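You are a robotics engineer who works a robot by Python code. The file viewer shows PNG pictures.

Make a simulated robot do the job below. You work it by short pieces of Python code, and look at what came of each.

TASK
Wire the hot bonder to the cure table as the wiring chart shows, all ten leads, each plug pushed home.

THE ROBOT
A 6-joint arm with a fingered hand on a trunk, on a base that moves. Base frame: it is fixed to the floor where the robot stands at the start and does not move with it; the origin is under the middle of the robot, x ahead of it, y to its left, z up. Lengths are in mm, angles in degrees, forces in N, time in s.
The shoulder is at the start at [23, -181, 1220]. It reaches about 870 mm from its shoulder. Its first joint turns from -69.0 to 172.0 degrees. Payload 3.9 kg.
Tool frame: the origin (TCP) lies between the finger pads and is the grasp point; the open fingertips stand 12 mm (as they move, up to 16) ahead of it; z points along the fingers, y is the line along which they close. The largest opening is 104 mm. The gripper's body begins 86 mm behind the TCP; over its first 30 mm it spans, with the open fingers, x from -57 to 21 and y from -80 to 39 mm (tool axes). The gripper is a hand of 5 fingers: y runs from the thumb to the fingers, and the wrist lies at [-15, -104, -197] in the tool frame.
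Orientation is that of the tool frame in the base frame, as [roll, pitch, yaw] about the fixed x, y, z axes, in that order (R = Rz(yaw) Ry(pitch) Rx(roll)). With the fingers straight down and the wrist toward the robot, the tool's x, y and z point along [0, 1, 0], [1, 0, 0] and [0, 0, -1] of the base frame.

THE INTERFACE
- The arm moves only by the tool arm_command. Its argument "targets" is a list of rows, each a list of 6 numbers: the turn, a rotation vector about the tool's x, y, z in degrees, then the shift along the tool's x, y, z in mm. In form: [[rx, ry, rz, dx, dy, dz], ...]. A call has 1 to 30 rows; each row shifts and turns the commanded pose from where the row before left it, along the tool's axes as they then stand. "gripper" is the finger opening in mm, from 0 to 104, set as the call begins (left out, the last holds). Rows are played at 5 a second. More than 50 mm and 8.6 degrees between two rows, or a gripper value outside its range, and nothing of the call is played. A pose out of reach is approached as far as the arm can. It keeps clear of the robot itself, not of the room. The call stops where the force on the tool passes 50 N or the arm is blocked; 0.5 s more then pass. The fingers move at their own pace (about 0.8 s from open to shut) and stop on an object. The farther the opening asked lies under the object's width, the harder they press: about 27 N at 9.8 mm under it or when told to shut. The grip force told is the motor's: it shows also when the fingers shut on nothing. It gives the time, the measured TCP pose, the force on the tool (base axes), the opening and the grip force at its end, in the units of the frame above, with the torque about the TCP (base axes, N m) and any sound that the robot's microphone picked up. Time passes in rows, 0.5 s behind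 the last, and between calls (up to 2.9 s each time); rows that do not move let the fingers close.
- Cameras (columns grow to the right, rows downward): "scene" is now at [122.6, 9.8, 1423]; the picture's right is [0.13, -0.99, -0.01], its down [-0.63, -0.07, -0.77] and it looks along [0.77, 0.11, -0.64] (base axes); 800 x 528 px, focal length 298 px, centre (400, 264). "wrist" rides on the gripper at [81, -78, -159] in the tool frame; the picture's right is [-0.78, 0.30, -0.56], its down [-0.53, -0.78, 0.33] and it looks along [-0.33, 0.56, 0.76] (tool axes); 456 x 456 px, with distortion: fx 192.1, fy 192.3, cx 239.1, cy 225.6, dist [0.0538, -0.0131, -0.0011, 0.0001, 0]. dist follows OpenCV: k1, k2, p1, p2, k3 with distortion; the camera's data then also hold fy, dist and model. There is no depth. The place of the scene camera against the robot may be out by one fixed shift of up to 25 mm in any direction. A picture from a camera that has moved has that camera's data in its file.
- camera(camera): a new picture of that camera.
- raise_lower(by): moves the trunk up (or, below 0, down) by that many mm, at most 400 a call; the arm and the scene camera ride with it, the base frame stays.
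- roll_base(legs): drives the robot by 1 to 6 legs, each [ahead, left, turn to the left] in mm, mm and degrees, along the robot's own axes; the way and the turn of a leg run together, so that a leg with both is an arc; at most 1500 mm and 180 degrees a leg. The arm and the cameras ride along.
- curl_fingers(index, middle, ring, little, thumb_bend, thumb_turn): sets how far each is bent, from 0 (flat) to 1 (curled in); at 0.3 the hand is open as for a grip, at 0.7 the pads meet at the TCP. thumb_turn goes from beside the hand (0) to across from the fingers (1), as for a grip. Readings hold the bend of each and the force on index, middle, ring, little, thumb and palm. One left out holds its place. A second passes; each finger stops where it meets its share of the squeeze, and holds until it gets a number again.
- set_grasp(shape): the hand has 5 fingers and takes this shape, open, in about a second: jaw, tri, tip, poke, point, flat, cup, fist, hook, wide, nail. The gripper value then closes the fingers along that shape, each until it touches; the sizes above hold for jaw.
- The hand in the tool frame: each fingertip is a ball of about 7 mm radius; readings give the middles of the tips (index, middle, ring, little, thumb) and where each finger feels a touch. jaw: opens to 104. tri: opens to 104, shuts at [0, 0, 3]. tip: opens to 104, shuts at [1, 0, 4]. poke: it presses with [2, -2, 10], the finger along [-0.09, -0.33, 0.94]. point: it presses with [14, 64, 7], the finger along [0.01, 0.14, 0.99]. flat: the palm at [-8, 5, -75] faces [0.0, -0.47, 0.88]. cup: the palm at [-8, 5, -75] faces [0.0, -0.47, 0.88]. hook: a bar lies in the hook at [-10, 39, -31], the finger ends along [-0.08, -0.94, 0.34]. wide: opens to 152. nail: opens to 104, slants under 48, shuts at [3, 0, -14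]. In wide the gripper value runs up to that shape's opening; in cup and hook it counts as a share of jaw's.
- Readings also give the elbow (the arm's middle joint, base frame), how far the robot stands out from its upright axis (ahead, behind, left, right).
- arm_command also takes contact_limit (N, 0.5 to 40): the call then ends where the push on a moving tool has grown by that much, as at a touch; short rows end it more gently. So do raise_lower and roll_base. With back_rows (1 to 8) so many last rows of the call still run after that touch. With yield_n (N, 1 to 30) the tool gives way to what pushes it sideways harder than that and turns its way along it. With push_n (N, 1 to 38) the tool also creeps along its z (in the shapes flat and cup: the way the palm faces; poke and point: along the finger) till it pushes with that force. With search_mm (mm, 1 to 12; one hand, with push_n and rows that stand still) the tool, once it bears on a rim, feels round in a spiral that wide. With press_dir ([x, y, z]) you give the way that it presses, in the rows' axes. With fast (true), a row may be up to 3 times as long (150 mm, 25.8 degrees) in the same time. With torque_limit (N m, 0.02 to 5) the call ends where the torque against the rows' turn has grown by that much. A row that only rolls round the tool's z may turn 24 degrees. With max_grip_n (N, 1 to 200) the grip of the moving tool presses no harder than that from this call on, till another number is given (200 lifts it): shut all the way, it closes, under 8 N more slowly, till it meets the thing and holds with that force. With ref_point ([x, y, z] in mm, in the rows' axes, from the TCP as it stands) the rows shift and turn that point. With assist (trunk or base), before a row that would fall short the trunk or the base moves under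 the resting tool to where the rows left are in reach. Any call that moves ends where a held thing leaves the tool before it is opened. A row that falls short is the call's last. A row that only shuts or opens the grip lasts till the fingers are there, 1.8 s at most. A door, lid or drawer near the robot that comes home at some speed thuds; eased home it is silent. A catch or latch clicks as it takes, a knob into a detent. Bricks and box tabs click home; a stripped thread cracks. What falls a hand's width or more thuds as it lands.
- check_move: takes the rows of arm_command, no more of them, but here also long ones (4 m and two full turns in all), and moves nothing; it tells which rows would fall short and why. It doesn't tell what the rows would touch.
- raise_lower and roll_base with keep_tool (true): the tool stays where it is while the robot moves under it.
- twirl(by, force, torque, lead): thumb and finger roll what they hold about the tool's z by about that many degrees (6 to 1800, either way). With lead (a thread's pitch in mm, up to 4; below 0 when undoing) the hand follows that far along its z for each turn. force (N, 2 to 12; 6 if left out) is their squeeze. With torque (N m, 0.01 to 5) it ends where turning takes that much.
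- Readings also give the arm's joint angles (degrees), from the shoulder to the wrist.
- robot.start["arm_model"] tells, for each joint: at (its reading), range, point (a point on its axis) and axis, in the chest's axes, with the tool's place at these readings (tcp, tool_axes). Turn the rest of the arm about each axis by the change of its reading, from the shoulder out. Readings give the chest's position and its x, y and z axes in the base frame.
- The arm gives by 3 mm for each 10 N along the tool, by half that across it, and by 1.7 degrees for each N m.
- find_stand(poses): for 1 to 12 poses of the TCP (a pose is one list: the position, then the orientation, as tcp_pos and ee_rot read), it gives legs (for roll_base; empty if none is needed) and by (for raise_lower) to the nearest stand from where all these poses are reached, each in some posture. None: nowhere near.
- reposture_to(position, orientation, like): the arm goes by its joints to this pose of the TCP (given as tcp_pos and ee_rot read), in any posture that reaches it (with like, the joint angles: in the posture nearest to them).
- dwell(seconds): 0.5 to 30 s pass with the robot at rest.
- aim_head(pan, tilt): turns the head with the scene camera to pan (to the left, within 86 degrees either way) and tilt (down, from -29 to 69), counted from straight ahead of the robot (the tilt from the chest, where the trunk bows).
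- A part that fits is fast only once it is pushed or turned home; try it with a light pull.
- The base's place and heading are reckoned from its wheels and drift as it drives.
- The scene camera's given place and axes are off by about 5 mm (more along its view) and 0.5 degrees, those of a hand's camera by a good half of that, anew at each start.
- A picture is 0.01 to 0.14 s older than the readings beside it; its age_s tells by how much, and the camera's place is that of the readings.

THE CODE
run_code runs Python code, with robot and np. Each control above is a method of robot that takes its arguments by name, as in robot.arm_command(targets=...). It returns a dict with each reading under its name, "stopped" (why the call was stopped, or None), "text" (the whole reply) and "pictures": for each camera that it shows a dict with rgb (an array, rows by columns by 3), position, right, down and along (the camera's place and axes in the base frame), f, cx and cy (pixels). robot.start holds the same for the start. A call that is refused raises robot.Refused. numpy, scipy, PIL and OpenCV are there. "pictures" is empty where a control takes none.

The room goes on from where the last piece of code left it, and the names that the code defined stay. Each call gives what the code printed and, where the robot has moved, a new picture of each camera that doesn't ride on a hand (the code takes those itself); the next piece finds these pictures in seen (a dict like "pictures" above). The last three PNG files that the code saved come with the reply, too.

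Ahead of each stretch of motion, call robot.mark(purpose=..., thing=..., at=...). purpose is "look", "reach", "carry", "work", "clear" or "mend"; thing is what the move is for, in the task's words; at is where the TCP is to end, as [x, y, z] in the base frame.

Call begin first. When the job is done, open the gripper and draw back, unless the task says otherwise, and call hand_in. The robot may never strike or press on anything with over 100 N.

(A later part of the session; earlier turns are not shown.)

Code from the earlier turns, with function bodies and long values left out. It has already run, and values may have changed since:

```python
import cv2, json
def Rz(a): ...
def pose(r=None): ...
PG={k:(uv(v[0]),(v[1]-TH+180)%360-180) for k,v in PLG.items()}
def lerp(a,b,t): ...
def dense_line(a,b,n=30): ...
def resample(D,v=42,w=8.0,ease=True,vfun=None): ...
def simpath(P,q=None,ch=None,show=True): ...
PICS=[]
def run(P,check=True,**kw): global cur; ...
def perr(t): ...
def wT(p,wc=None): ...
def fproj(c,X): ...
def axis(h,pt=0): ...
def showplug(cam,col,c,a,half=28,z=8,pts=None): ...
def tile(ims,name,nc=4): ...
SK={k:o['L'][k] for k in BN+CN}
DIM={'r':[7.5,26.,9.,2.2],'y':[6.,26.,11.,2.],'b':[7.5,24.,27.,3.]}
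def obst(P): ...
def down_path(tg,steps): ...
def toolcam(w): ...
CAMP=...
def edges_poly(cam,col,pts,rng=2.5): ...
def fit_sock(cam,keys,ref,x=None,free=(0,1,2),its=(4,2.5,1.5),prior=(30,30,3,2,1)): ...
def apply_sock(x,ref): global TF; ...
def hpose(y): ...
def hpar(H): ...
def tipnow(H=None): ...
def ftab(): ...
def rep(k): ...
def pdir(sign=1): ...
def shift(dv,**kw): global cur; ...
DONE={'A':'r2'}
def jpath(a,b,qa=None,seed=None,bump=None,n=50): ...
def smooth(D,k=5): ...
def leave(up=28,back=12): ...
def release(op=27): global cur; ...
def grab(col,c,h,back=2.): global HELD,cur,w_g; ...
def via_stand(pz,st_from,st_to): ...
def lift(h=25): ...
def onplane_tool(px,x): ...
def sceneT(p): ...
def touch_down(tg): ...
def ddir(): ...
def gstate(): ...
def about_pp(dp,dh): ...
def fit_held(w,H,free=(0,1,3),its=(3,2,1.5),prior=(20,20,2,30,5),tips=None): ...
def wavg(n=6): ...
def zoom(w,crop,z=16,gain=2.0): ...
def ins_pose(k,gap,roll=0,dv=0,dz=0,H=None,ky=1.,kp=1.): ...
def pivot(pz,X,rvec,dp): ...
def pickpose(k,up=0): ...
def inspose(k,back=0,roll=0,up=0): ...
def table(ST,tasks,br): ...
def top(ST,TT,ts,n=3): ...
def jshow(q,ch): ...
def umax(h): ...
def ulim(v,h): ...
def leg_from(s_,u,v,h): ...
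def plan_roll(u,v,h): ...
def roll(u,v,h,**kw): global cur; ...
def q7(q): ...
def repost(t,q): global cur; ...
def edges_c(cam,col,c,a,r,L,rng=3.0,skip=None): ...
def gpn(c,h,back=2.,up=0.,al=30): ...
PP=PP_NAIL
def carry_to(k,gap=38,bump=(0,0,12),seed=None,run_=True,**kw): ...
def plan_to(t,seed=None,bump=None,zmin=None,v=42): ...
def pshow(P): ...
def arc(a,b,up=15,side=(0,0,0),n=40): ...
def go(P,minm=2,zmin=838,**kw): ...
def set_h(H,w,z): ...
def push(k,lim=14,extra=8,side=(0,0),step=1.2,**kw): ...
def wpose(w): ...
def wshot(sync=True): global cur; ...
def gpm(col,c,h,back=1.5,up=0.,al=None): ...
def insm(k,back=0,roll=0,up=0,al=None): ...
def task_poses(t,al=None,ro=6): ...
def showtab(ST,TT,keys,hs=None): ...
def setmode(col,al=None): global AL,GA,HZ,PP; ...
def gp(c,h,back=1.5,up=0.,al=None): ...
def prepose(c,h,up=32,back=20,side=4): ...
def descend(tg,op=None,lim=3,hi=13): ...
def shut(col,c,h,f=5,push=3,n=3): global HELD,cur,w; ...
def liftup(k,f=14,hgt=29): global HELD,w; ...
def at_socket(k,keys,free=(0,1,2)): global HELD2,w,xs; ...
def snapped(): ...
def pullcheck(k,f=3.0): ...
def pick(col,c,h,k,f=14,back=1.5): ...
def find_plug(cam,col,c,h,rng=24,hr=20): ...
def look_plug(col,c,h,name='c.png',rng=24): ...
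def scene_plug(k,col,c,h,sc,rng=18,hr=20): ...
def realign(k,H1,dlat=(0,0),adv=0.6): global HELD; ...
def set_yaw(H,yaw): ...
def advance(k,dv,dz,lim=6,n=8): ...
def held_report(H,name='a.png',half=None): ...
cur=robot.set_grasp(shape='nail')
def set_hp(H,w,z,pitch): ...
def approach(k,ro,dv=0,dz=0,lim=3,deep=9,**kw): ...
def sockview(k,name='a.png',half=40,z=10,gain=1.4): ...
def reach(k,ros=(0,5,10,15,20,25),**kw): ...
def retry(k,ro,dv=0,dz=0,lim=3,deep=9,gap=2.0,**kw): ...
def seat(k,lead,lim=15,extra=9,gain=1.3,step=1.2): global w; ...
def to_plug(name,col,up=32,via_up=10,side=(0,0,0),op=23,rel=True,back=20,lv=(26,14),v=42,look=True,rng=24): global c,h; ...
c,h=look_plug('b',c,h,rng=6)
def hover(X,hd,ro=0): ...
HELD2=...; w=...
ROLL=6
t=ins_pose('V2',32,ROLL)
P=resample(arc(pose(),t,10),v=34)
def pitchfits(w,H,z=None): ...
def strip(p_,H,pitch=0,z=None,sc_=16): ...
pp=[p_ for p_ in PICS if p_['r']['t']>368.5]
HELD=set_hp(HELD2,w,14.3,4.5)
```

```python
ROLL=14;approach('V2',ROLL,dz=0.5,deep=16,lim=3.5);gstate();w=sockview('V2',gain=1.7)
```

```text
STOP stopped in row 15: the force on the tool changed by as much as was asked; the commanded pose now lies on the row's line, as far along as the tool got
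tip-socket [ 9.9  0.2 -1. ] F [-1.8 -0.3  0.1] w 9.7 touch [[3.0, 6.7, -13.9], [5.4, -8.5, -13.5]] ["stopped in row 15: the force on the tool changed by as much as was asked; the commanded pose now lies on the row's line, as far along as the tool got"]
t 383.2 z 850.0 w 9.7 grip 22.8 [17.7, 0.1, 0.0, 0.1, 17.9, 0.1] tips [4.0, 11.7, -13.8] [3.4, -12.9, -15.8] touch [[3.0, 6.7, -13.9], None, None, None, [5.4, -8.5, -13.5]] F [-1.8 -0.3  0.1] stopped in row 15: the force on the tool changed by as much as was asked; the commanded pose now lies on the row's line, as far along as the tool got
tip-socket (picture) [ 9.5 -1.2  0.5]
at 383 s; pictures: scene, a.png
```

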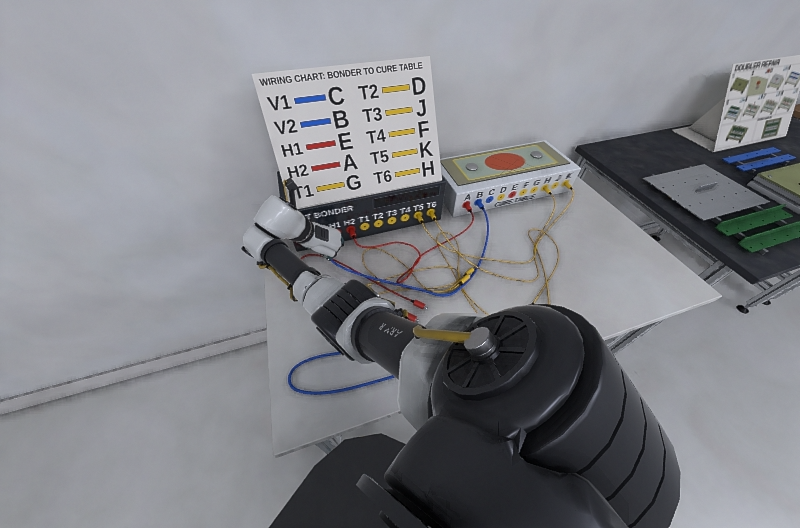

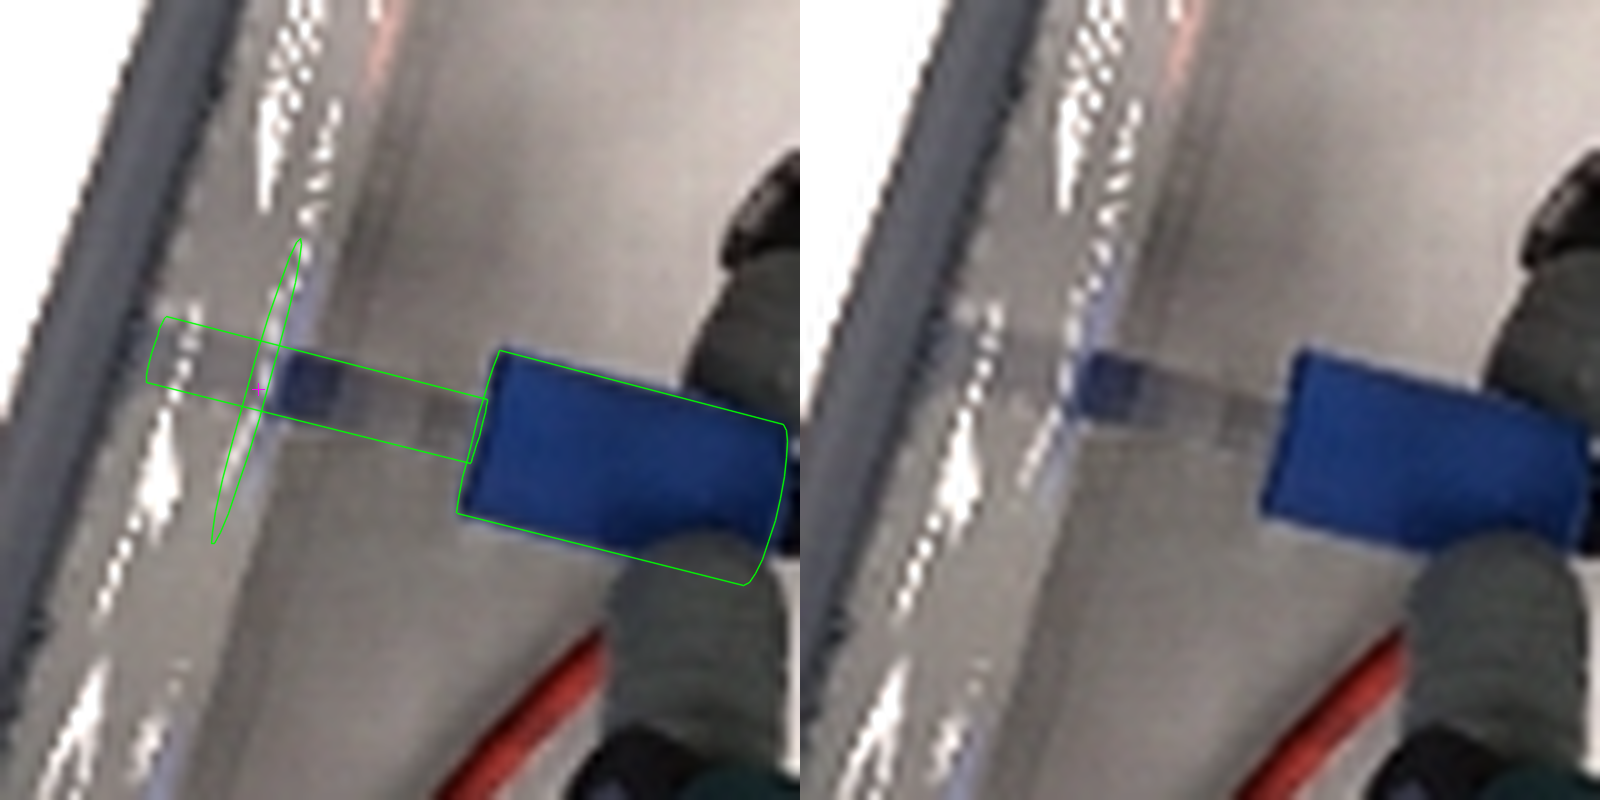

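```python
def push(k,lim=14,extra=8,side=(0,0),step=1.2,Rend=None,**kw):
    rem=DIM[HELD['col']][2]-(tipnow()-SK[k])[0]+extra;n=int(np.ceil(rem/step));a=pose();X=a[0]+a[1]@PP;P=[]
    for i in range(1,n+1):
        R=a[1] if Rend is None else lerp(a,(a[0],Rend),min(1,i/max(1,0.6*n)))[1];f=min(1,i/3);P.append((X+[step*i,side[0]*f,side[1]*f]-R@PP,R))
    Q,inf=simpath(P,show=False);assert min(inf['margin'])>1 and inf['err']<0.6 and inf['clear']>1,inf
    run(P,contact_limit=lim,**kw);rep(k)
def seat(k,lead,lim=15,extra=9,gain=1.3,step=1.2,Rend=None):
    global w
    F=ftab();push(k,lim=lim,extra=extra,step=step,Rend=Rend,side=(np.clip(F[1]*0.6,-1.5,1.5),np.clip(F[2]*0.6,-1.5,1.5)));gstate();sn=snapped()
    if sn:
        ok=pullcheck(k)
        if ok: DONE[k]=lead
        print('holds',ok)
    w=sockview(k,gain=gain);return k in DONE
seat('V2','bR',lim=16,extra=8,step=1.8,Rend=ins_pose('V2',0,ROLL,ky=.6,kp=.6)[1])
```

```text
STOP stopped in row 16: the force on the tool changed by as much as was asked; the commanded pose now lies on the row's line, as far along as the tool got
tip-socket [29.3  2.4 -0. ] F [-8.   1.5  1.2] w 9.8 touch [[4.9, 6.2, -14.3], [4.8, -8.3, -14.6]] ['heard: snap', "stopped in row 16: the force on the tool changed by as much as was asked; the commanded pose now lies on the row's line, as far along as the tool got"]
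t 387.0 z 849.2 w 9.8 grip 21.9 [19.3, 0.1, 0.0, 0.0, 19.8, 0.1] tips [5.5, 11.0, -15.5] [3.4, -12.9, -15.8] touch [[4.9, 6.2, -14.3], None, None, None, [4.8, -8.3, -14.6]] F [-8.   1.5  1.2] stopped in row 16: the force on the tool changed by as much as was asked; the commanded pose now lies on the row's line, as far along as the tool got
pull: from 8.0 to 5.0 moved -1.0 of 7.0
tip-socket [28.3  2.7  2.8] F [ 5.   0.4 -1.9] w 9.1 touch [[5.1, 6.9, -14.0], [4.1, -8.2, -15.5]] []
holds True
tip-socket (picture) [27.3  2.8  3.5]
at 388 s; pictures: scene, a.png
```

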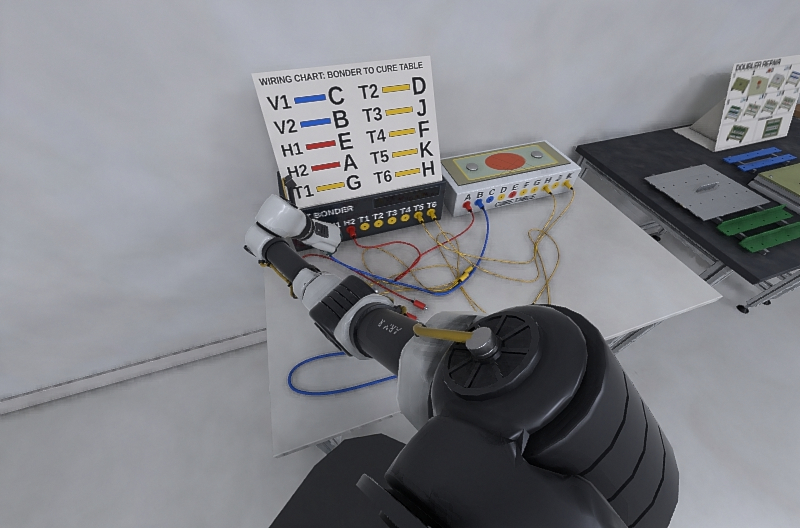

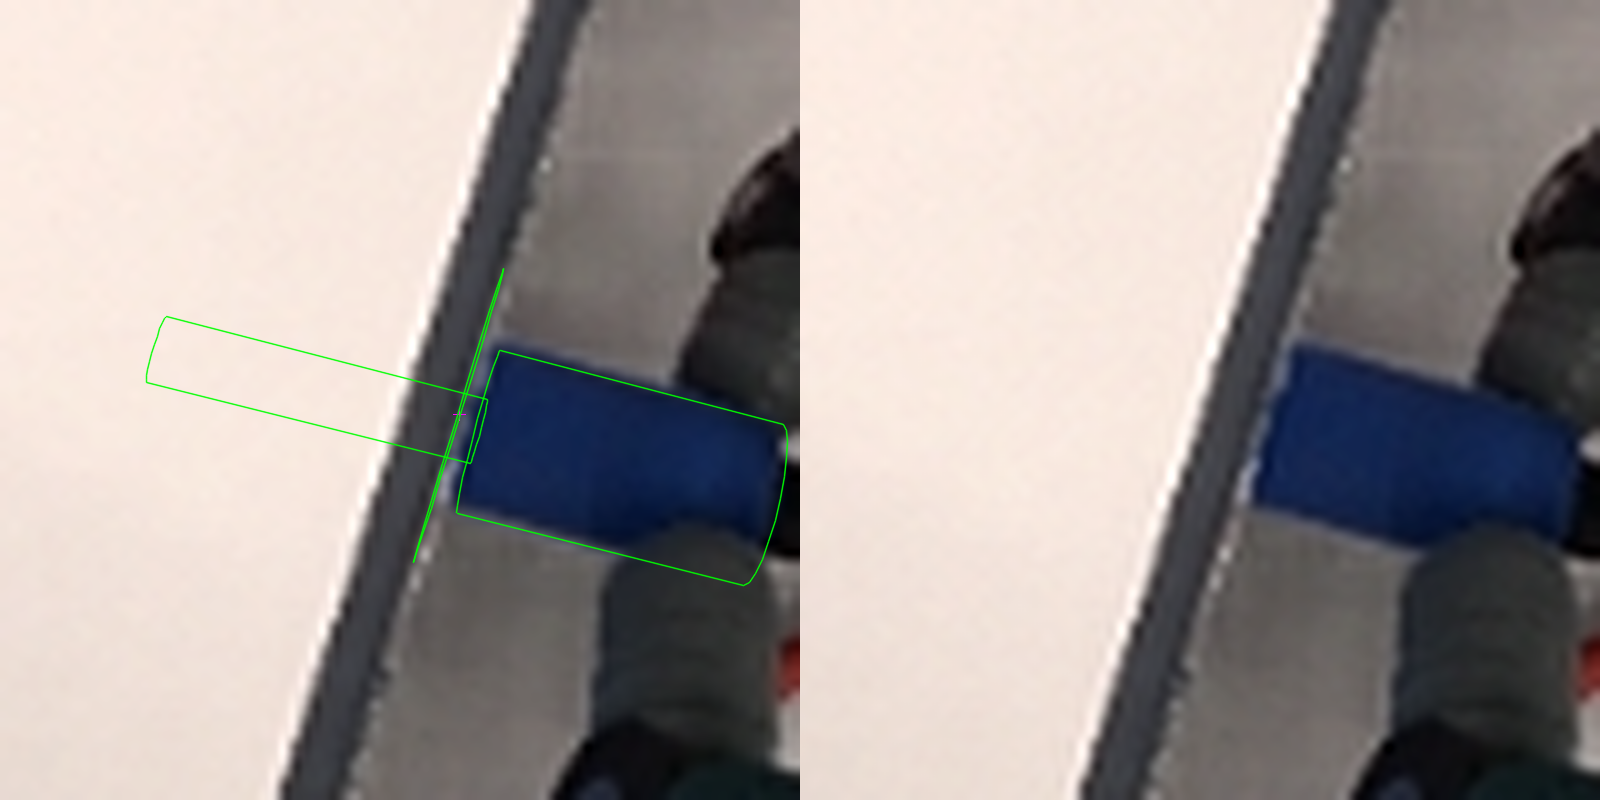

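```python
setmode('y');to_plug('ya1','y',up=34,via_up=10,op=21,lv=(22,22))
cam=wT(PICS[-1]);r_=find_plug(cam,'y',*PG['ya2'],rng=10);print(r_,(Rz(h).T@(r_[0]-c)).round(1))
```

```text
[[815, 540, 882], [799, 540, 889], [788, 540, 889], [777, 541, 889], [766, 541, 888], [755, 541, 887], [744, 541, 886], [732, 542, 884], [721, 542, 881], [710, 543, 878], [699, 543, 874], [688, 544, 870], [677, 544, 866], [669, 545, 863], [666, 545, 862]]
{'n': 15, 'err': np.float64(0.0), 'margin': [53.0, 35.0, 36.0, 138.0, 23.0, 39.0], 'clear': 41, 'sigma': 75, 'step': 12, 'zmin': 847, 'qend': [-13.0, 36.0, 108.0, 26.0, -46.0, 53.0]}
plug [668.  564.9 826.8] 97.9 res 0.17 frac 1.0 moved [ 0.2 -0.3]
(array([632.02, 575.55, 826.8 ]), np.float64(92.82307317205718), 0.2209390712480115, 1.0) [15.5 34.2  0. ]
at 394 s; pictures: scene, c.png
```

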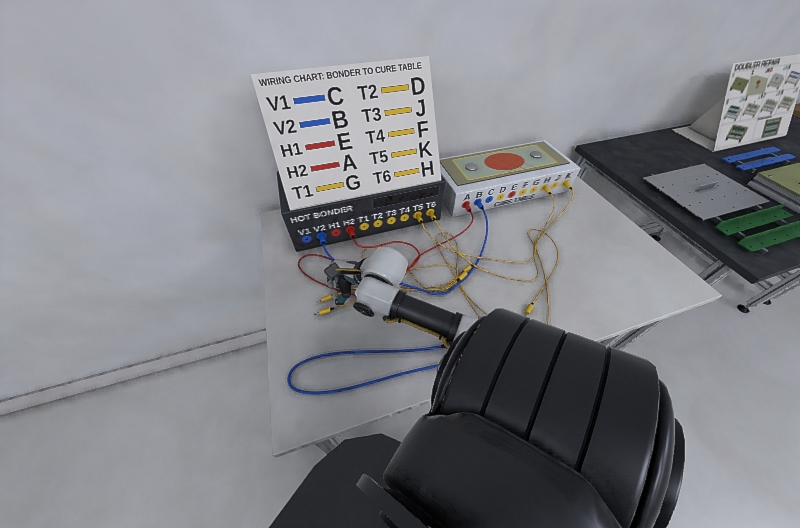

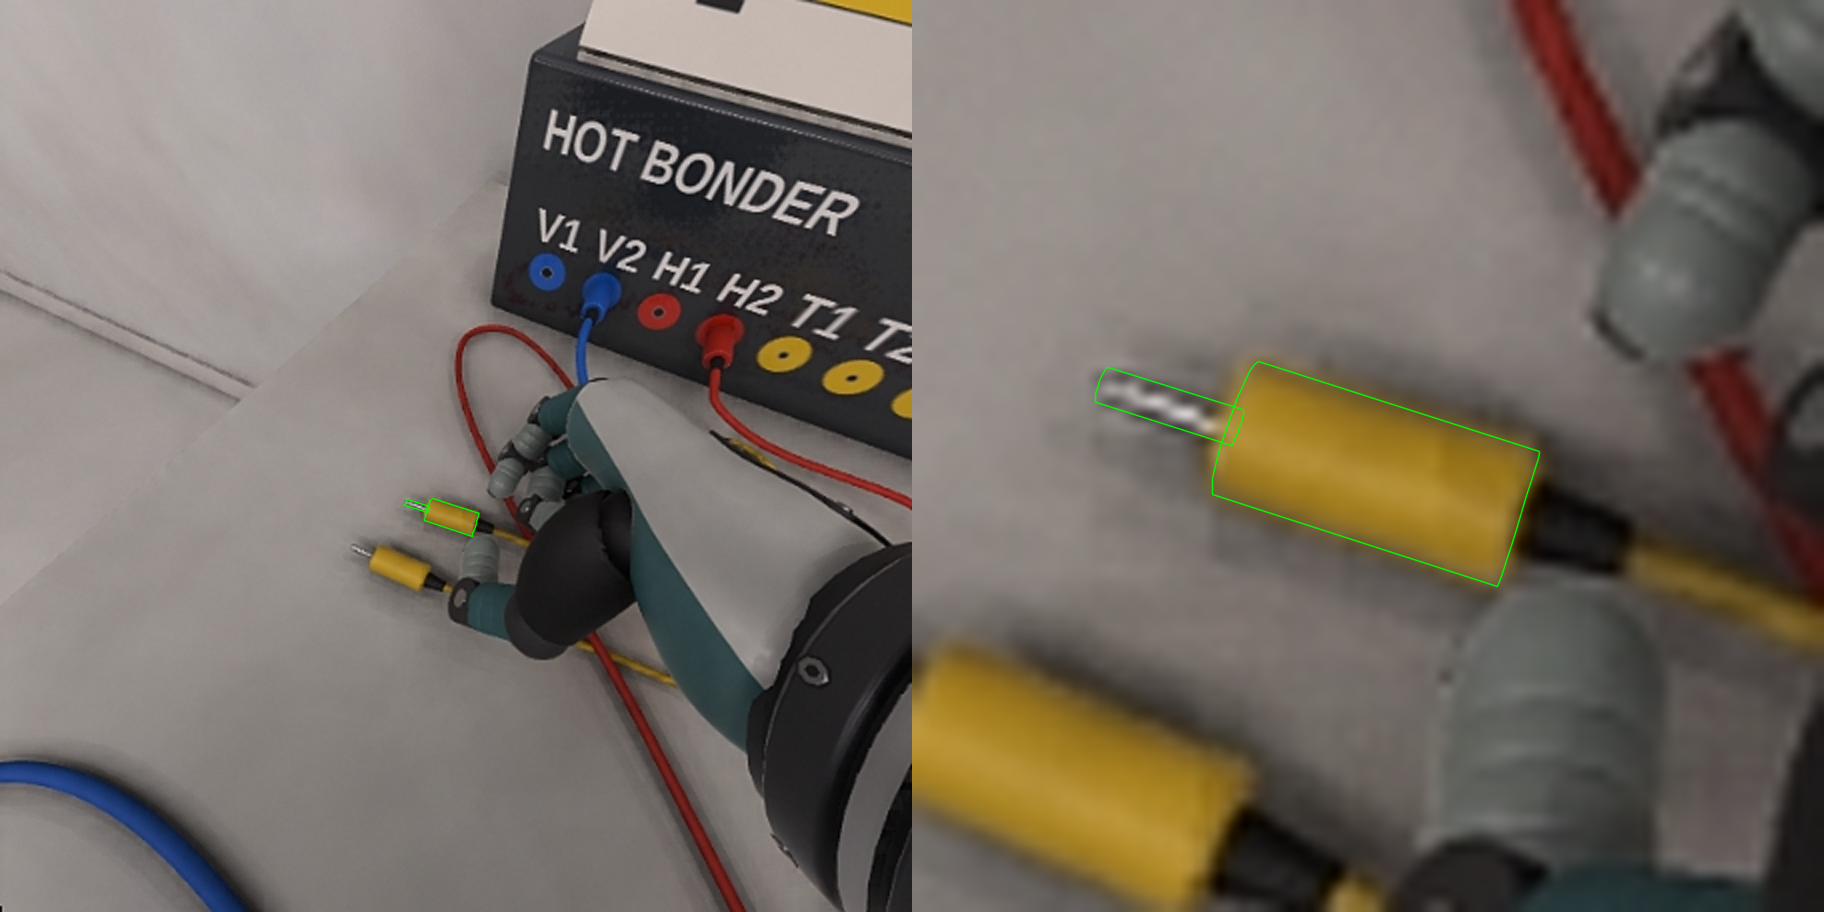

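```python
PG['ya2']=r_[:2]
def descend2(c,h,back=3,op=None,slide=5,lim=3):
    tg=gp(c,h,back);a=pose();mid=gp(c,h,back+slide+2,up=14)
    P=resample(dense_line(a,mid,10),v=12,ease=False)+[gp(c,h,back+slide,up=8),gp(c,h,back+slide*0.7,up=4.2)]+([gp(c,h,back+slide*0.35,up=2.6)] if slide>5 else [])+down_path(tg,[2,0.7,-0.6,-1.9,-3.2,-4.5])
    Q,inf=simpath(P,show=False);assert min(inf['margin'])>2 and inf['err']<1,inf
    kw={} if op is None else dict(gripper=op)
    run(P,contact_limit=lim,**kw);p,R=pose();e=perr(tg);print('down: err',e,'tips z',(p+np.array(cur['fingertips'])[[0,4]]@R.T)[:,2].round(1),cur.get('touch'),ftab().round(1));return e[0]
def pick(col,c,h,k,f=14,back=3,op=None,slide=5,push=3):
    e=descend2(c,h,back,op,slide)
    if abs(e[2])>2.3 or np.linalg.norm(e[:2])>3.5:
        print('early touch');w=wshot();tile([showplug(wT(w),col,c,axis(h),48,9)],'a.png',1);return False
    shut(col,c,h,push=push)
    if cur['gripper_force']>3.5 and cur['width']>5: liftup(k,f);return True
    return False
pick('y',c,h,'T2',back=4,op=19)
```

```text
STOP stopped in row 9: the force on the tool changed by as much as was asked; the commanded pose now lies on the row's line, as far along as the tool got
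down: err (array([1.8, 1.6, 2.3]), array([-0.2,  0.2,  0.5])) tips z [829.5 829.8] [None, None, None, None, [2.0, -35.4, -10.7]] [-0.5 -0.1  1.7]
t 398.7 z 815.0 w 7.0 grip 4.8 [8.1, 0.0, 0.1, 0.1, 6.5, 0.1] tips [3.8, 8.8, -13.7] [2.6, -13.5, -14.5] touch [[1.4, 7.5, -11.8], None, None, None, [2.6, -10.1, -14.4]] F [-0.2  0.3  2.7] None
expected [-0.5  0.9 11.8 -0.5  0.2]
held [ 0.9  1.1 11.8  0.1  0.2] 0.16 | pitch free [  0.6   1.1  11.8  -6.5 -13. ] 0.06 | contacts mid [-4.4  1.3 12.5]
t 400.2 z 841.0 w 6.0 grip 6.3 [7.1, 0.0, 0.0, 0.0, 7.1, 0.1] tips [2.8, 8.9, -13.6] [2.6, -13.5, -14.5] touch [[3.3, 4.5, -13.2], None, None, None, [3.1, -6.9, -14.1]] F [ 0.5  0.9 -0.4] None
held [ 0.9  1.3 11.8  1.1  0.2] 0.15 | pitch free [ 0.6  1.3 11.8 -0.4 -2.7] 0.14 | contacts mid [-3.6  1.2 13.6]
at 400 s; pictures: scene, b.png, a.png
```

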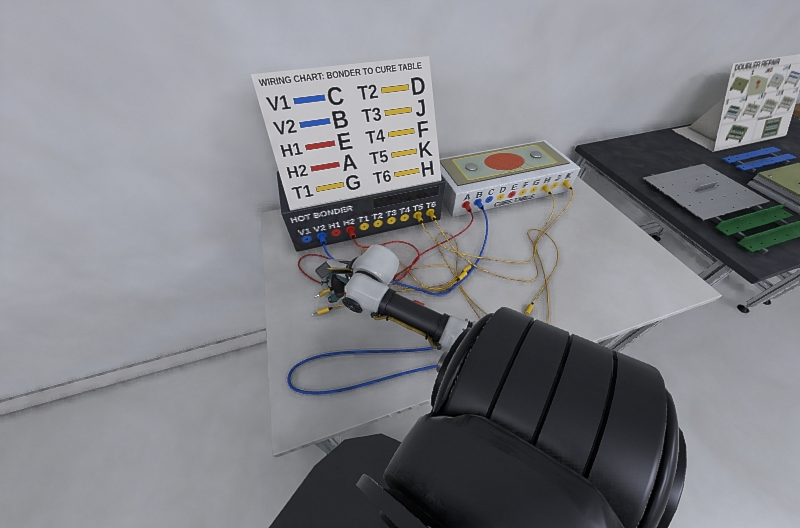

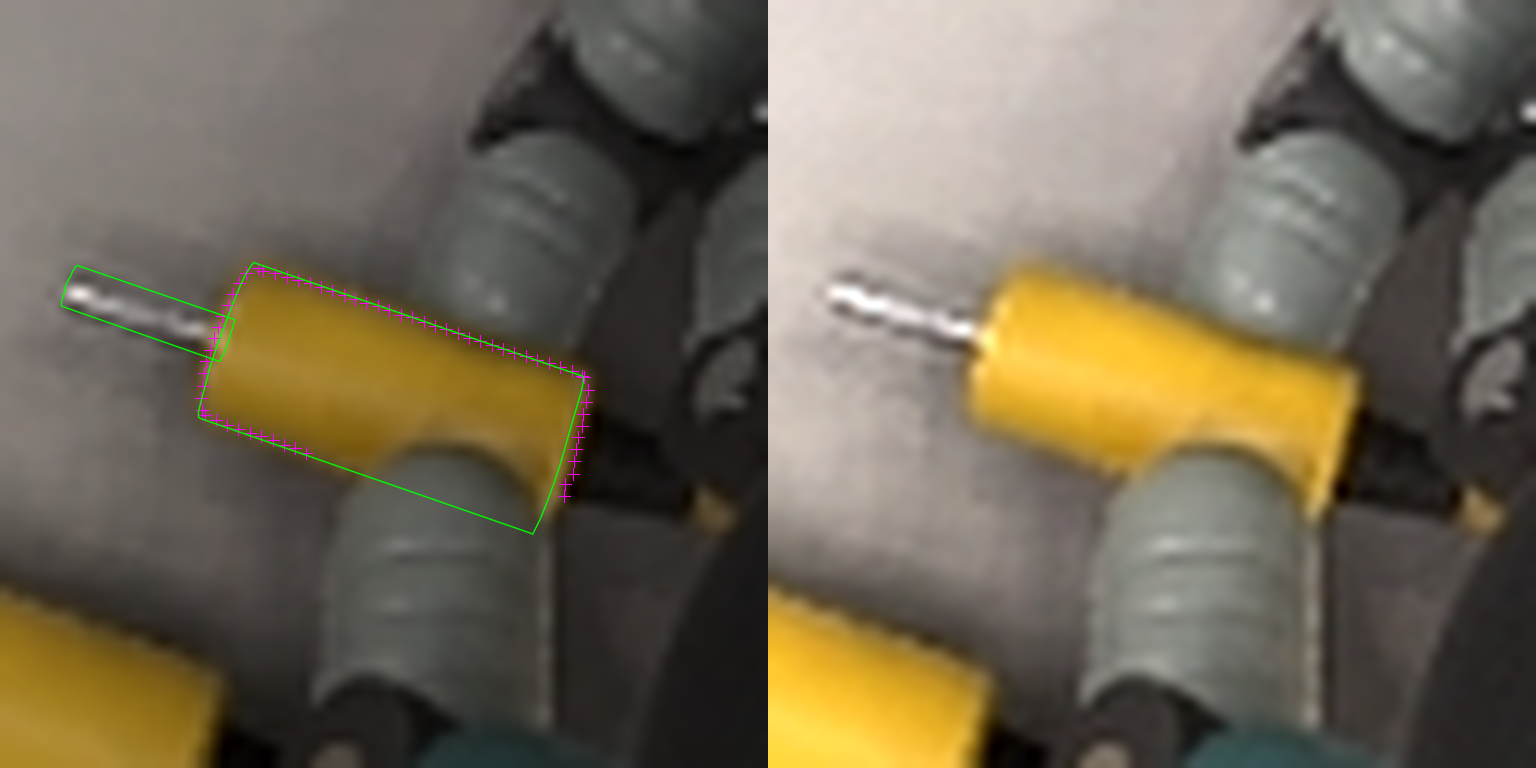

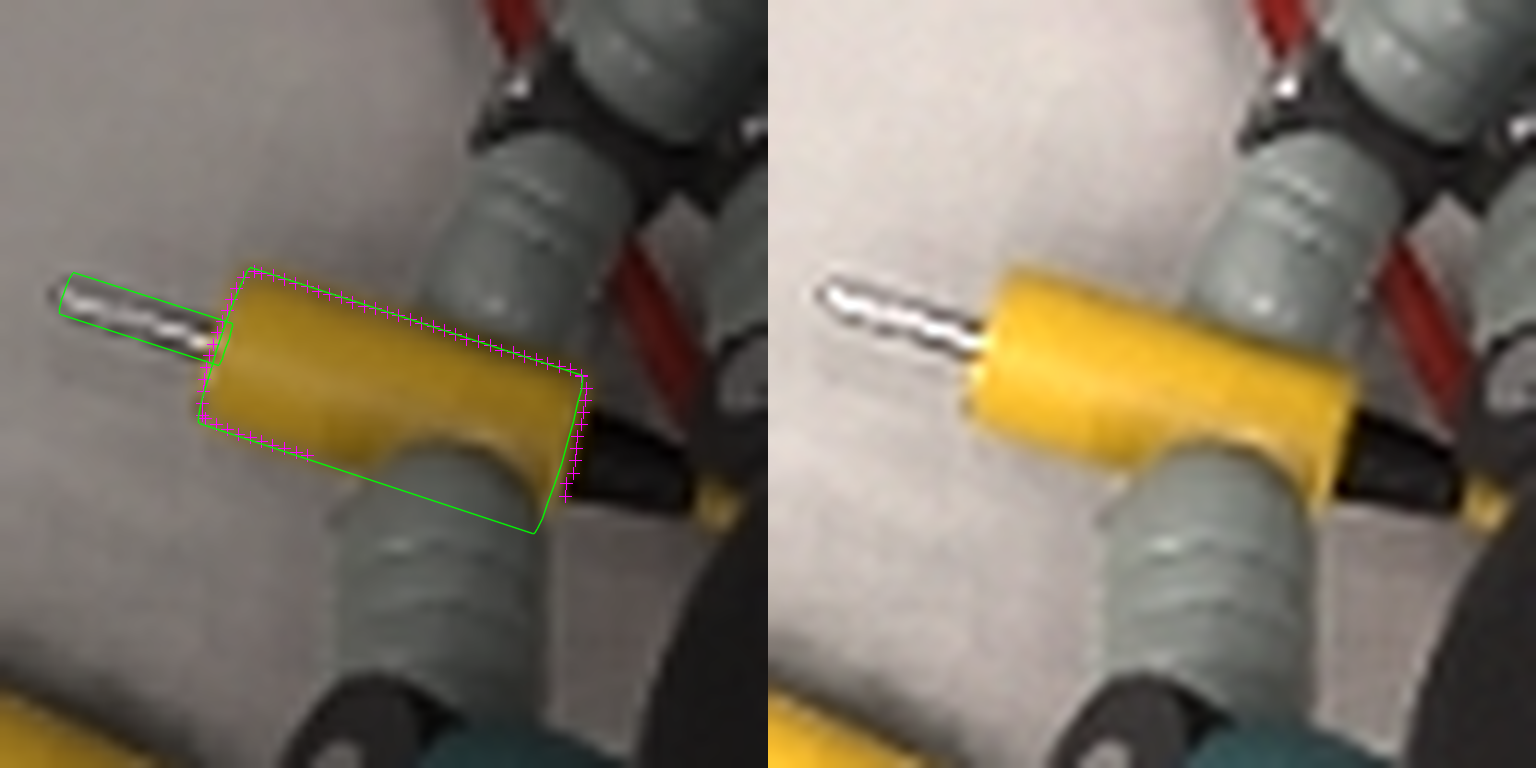

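```python
def chain(pts,k=8,v=40):
    D=[pts[0]]
    for a,b in zip(pts[:-1],pts[1:]): D+=dense_line(a,b,16)[1:]
    return resample(smooth(D,k),v=v)
ROLL=4;H=set_yaw(HELD,3.5);t=ins_pose('T2',32,ROLL,H=H)
P=chain([pose(),hover((735,535,898),50),hover((770,430,895),8,3),t]);pshow(P)
assert go(P,gripper=0,max_grip_n=16)
gstate();at_socket('T2',['T1','T2','T3','T4']);pitchfits(w,HELD2,11.4)
```

```text
[[676, 559, 859], [686, 554, 866], [696, 550, 873], [706, 546, 879], [717, 542, 886], [727, 538, 893], [736, 529, 897], [743, 511, 897], [749, 492, 897], [755, 473, 896], [762, 454, 896], [768, 435, 894], [780, 405, 883], [789, 383, 872], [793, 373, 867]]
{'n': 15, 'err': np.float64(0.0), 'margin': [57.0, 42.0, 38.0, 141.0, 26.0, 39.0], 'clear': 63, 'sigma': 84, 'step': 9, 'zmin': 845, 'qend': [17.0, 27.0, 70.0, -16.0, -88.0, 133.0]}
t 404.4 z 853.9 w 5.7 grip 6.8 [8.1, 0.0, 0.0, 0.0, 7.9, 0.0] tips [2.8, 8.9, -13.6] [2.6, -13.5, -14.5] touch [[2.9, 3.3, -12.4], None, None, None, [3.0, -8.5, -15.3]] F [0.1 0.2 0.1] None
held [ 1.   1.3 11.8  1.3  0.2] 0.07 | pitch free [ 0.9  1.3 11.8  1.  -0.6] 0.08 | contacts mid [-3.9  2.6 13.6]
sock [-1.21 -0.43 -0.01  0.    0.  ] {'T1': 82, 'T2': 67, 'T3': 58, 'T4': 53} 0.11
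[([0.6, 1.1, 11.4, -4.9, -12.6], 0.06), ([1.0, 1.1, 11.4, 1.0, -0.7], 0.06), ([0.9, 1.0, 11.4, 8.0, 12.9], 0.1)]
at 405 s; pictures: scene, a.png, b.png
```

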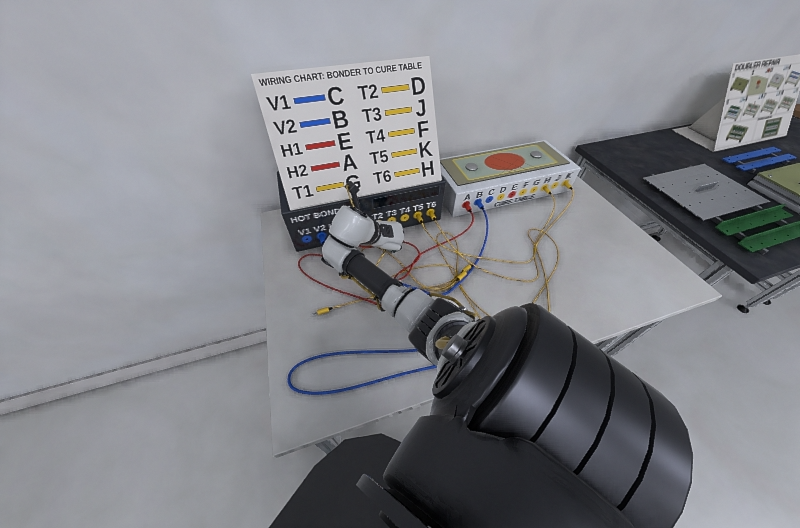

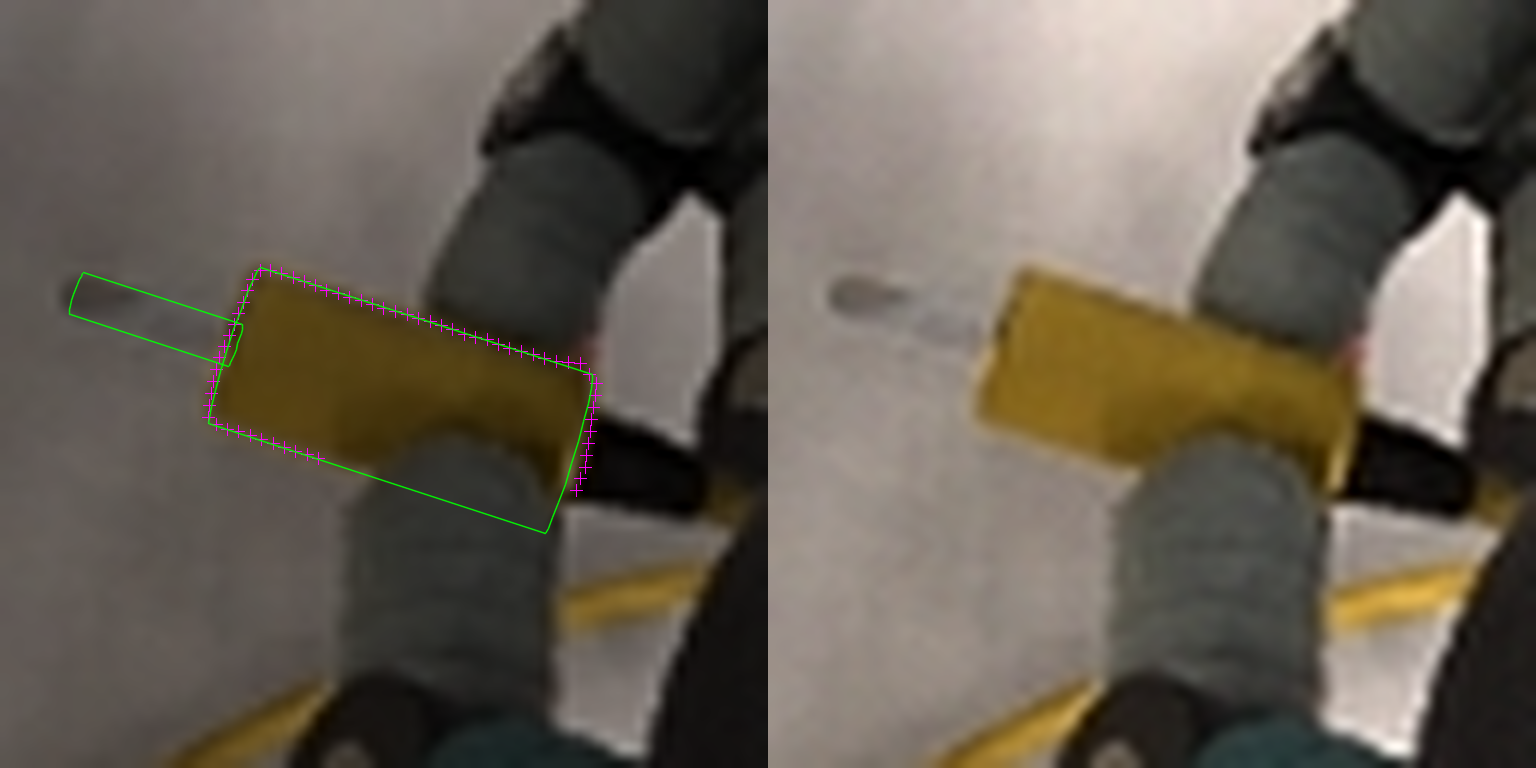

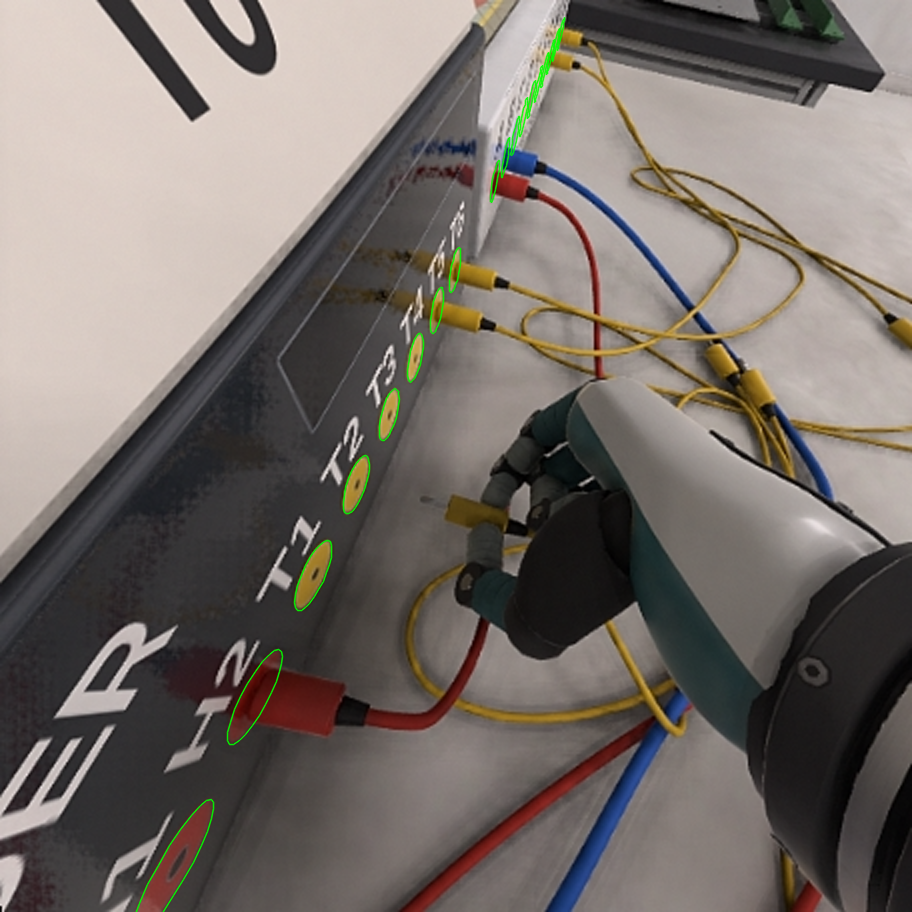

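```python
def insert(k,lead,ro,dz=1.0,dv=0,gain=1.5):
    global w,HELD
    approach(k,ro,dv=dv,dz=dz,deep=9);F=ftab();w=sockview(k,'b.png',gain=gain);e=tipnow()-SK[k]
    if e[0]<2.3: print('on the face?');return False
    if e[0]<7:
        H1,y1,e1,_=fit_held(w,HELD,its=(2.5,1.5));print('held now',y1.round(1),round(e1,2))
        if e1>0.3 or abs(y1[3]-hpar(HELD)[3])>7: print('unclear');return False
        ddz=float(np.clip(0.5*F[2]+0.5*(0.5-e[2]),-1.5,1.5));ddv=float(np.clip(0.45*F[1],-1.2,1.2))
        P=realign(k,H1,(ddv,ddz));P+=[(P[-1][0]+[1.2*i,0,0],P[-1][1]) for i in range(1,9)];run(P,contact_limit=6);rep(k)
    if (tipnow()-SK[k])[0]>6.3 and np.abs(ftab()[1:]).max()<2.0: return seat(k,lead,gain=gain)
    w=sockview(k,gain=gain);return False
HELD=set_h(HELD2,w,11.4);HELD=set_yaw(HELD,0.6*hpar(HELD)[3]+1.5)
insert('T2','ya',ROLL)
```

```text
held [ 1.1  1.1 11.4  1.4  0.2]
STOP stopped in row 9: the force on the tool changed by as much as was asked; the commanded pose now lies on the row's line, as far along as the tool got
tip-socket [ 1.3  0.2 -0.1] F [-0.4 -0.7  0.2] w 5.2 touch [[4.4, 4.2, -13.2], [3.3, -8.4, -15.0]] ["stopped in row 9: the force on the tool changed by as much as was asked; the commanded pose now lies on the row's line, as far along as the tool got"]
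tip-socket (picture) [ 0.1 -0.   0. ]
on the face?
at 408 s; pictures: scene, b.png
```

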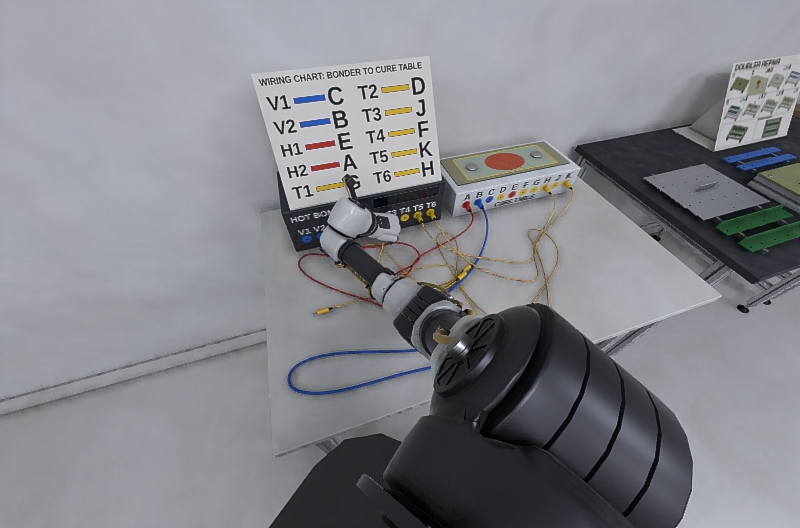

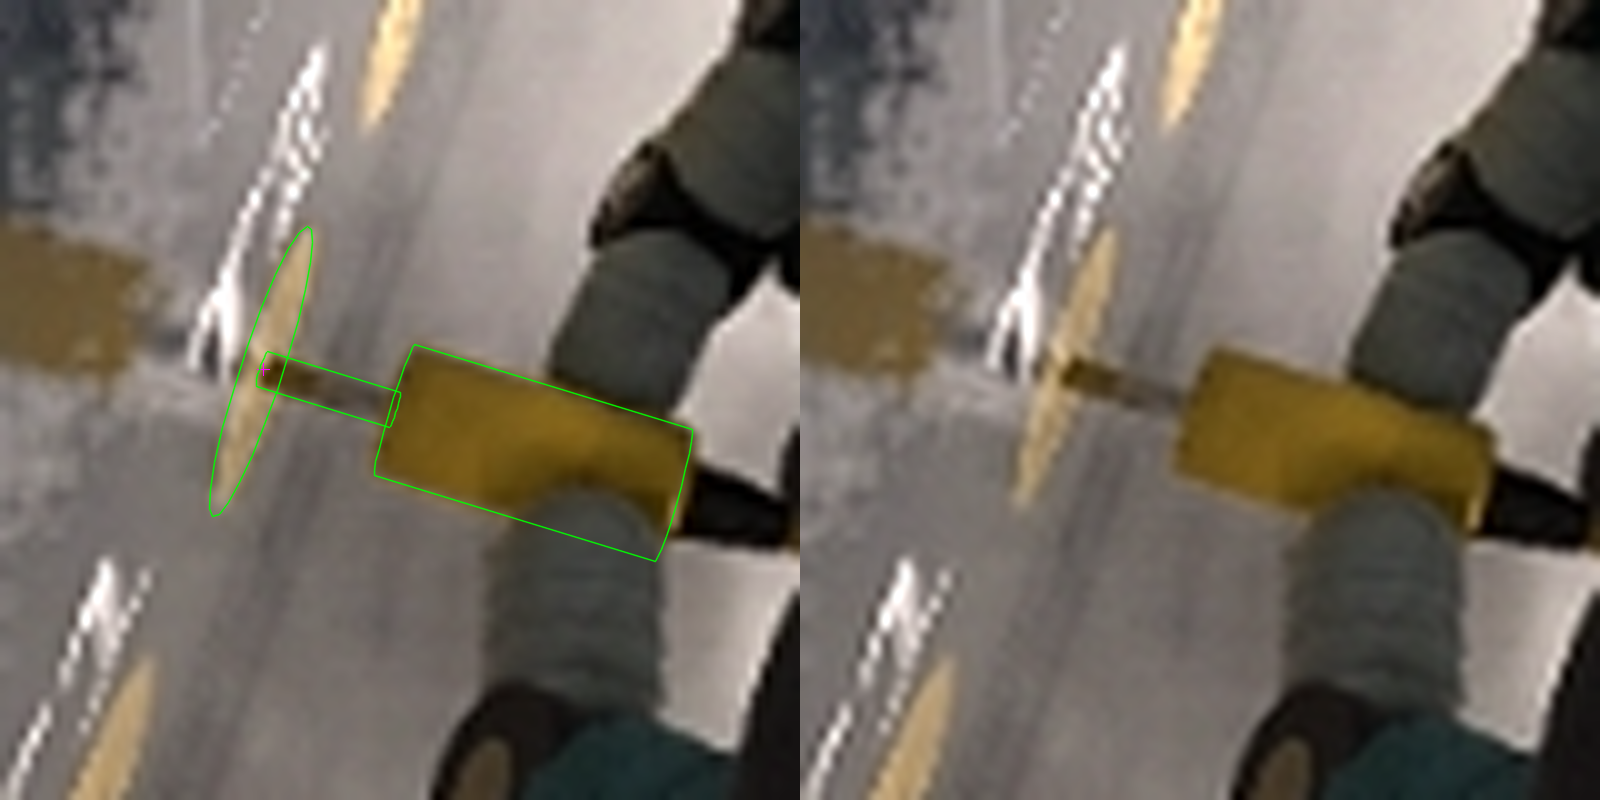

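```python
def probe(k,dv,dz,lim=3,n=7,step=1.2):
    shift([[-0.8,dv*0.4,dz*0.4],[0,dv*0.6,dz*0.6]]+[[step,0,0]]*n,contact_limit=lim);rep(k)
def finish(k,lead,gain=1.5,zt=None):
    global w,HELD
    F=ftab();w=sockview(k,'b.png',gain=gain);e=tipnow()-SK[k]
    if e[0]<2.3: print('on the face?');return False
    if e[0]<7:
        H1,y1,e1,_=fit_held(w,HELD,its=(2.5,1.5));print('held now',y1.round(1),round(e1,2))
        if e1>0.3 or abs(y1[3]-hpar(HELD)[3])>7: print('unclear');return False
        ddz=float(np.clip(0.5*F[2]+(0 if zt is None else 0.5*(zt-e[2])),-1.5,1.5));ddv=float(np.clip(0.45*F[1],-1.2,1.2))
        P=realign(k,H1,(ddv,ddz));P+=[(P[-1][0]+[1.2*i,0,0],P[-1][1]) for i in range(1,9)];run(P,contact_limit=6);rep(k)
    if (tipnow()-SK[k])[0]>6.3 and np.abs(ftab()[1:]).max()<2.0: return seat(k,lead,gain=gain)
    w=sockview(k,gain=gain);return False
probe('T2',-0.7,-2.0);finish('T2','ya')
```

```text
tip-socket [ 2.6 -1.1 -1.3] F [-2.1  0.9 -0.2] w 5.8 touch [[3.5, 3.8, -13.6], [2.6, -8.4, -16.0]] ["stopped in row 7: the force on the tool changed by as much as was asked; the commanded pose now lies on the row's line, as far along as the tool got"]
tip-socket (picture) [ 3.2 -1.  -1. ]
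held now [ 0.7  1.1 11.4  1.8  0.2] 0.09
yaw -0.4 tip [ 2.9 -1.2 -1. ]
STOP stopped in row 10: the force on the tool changed by as much as was asked; the commanded pose now lies on the row's line, as far along as the tool got
tip-socket [ 7.8 -0.4 -3. ] F [-3.1 -0.1  0.4] w 5.6 touch [[4.0, 5.4, -14.3], [2.7, -6.4, -13.6]] ["stopped in row 10: the force on the tool changed by as much as was asked; the commanded pose now lies on the row's line, as far along as the tool got"]
STOP stopped in row 12: the force on the tool changed by as much as was asked; the commanded pose now lies on the row's line, as far along as the tool got
tip-socket [14.5  0.6 -1.4] F [-6.4  1.3  0.6] w 6.2 touch [[3.7, 4.7, -13.1], [1.8, -7.2, -13.1]] ['heard: snap', "stopped in row 12: the force on the tool changed by as much as was asked; the commanded pose now lies on the row's line, as far along as the tool got"]
t 415.5 z 852.0 w 6.2 grip 15.5 [15.4, 0.0, 0.0, 0.0, 16.1, 0.1] tips [4.3, 8.8, -14.6] [1.2, -11.6, -15.8] touch [[3.7, 4.7, -13.1], None, None, None, [1.8, -7.2, -13.1]] F [-6.4  1.3  0.6] stopped in row 12: the force on the tool changed by as much as was asked; the commanded pose now lies on the row's line, as far along as the tool got
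pull: from 6.4 to 3.7 moved -4.6 of 6.0
tip-socket [ 9.9 -1.6 -1.4] F [3.7 0.8 0.5] w 5.5 touch [[3.9, 4.4, -12.9], [3.2, -7.6, -15.6]] []
holds True
tip-socket (picture) [10.8 -0.6  0.1]
at 416 s; pictures: scene, b.png, a.png
```

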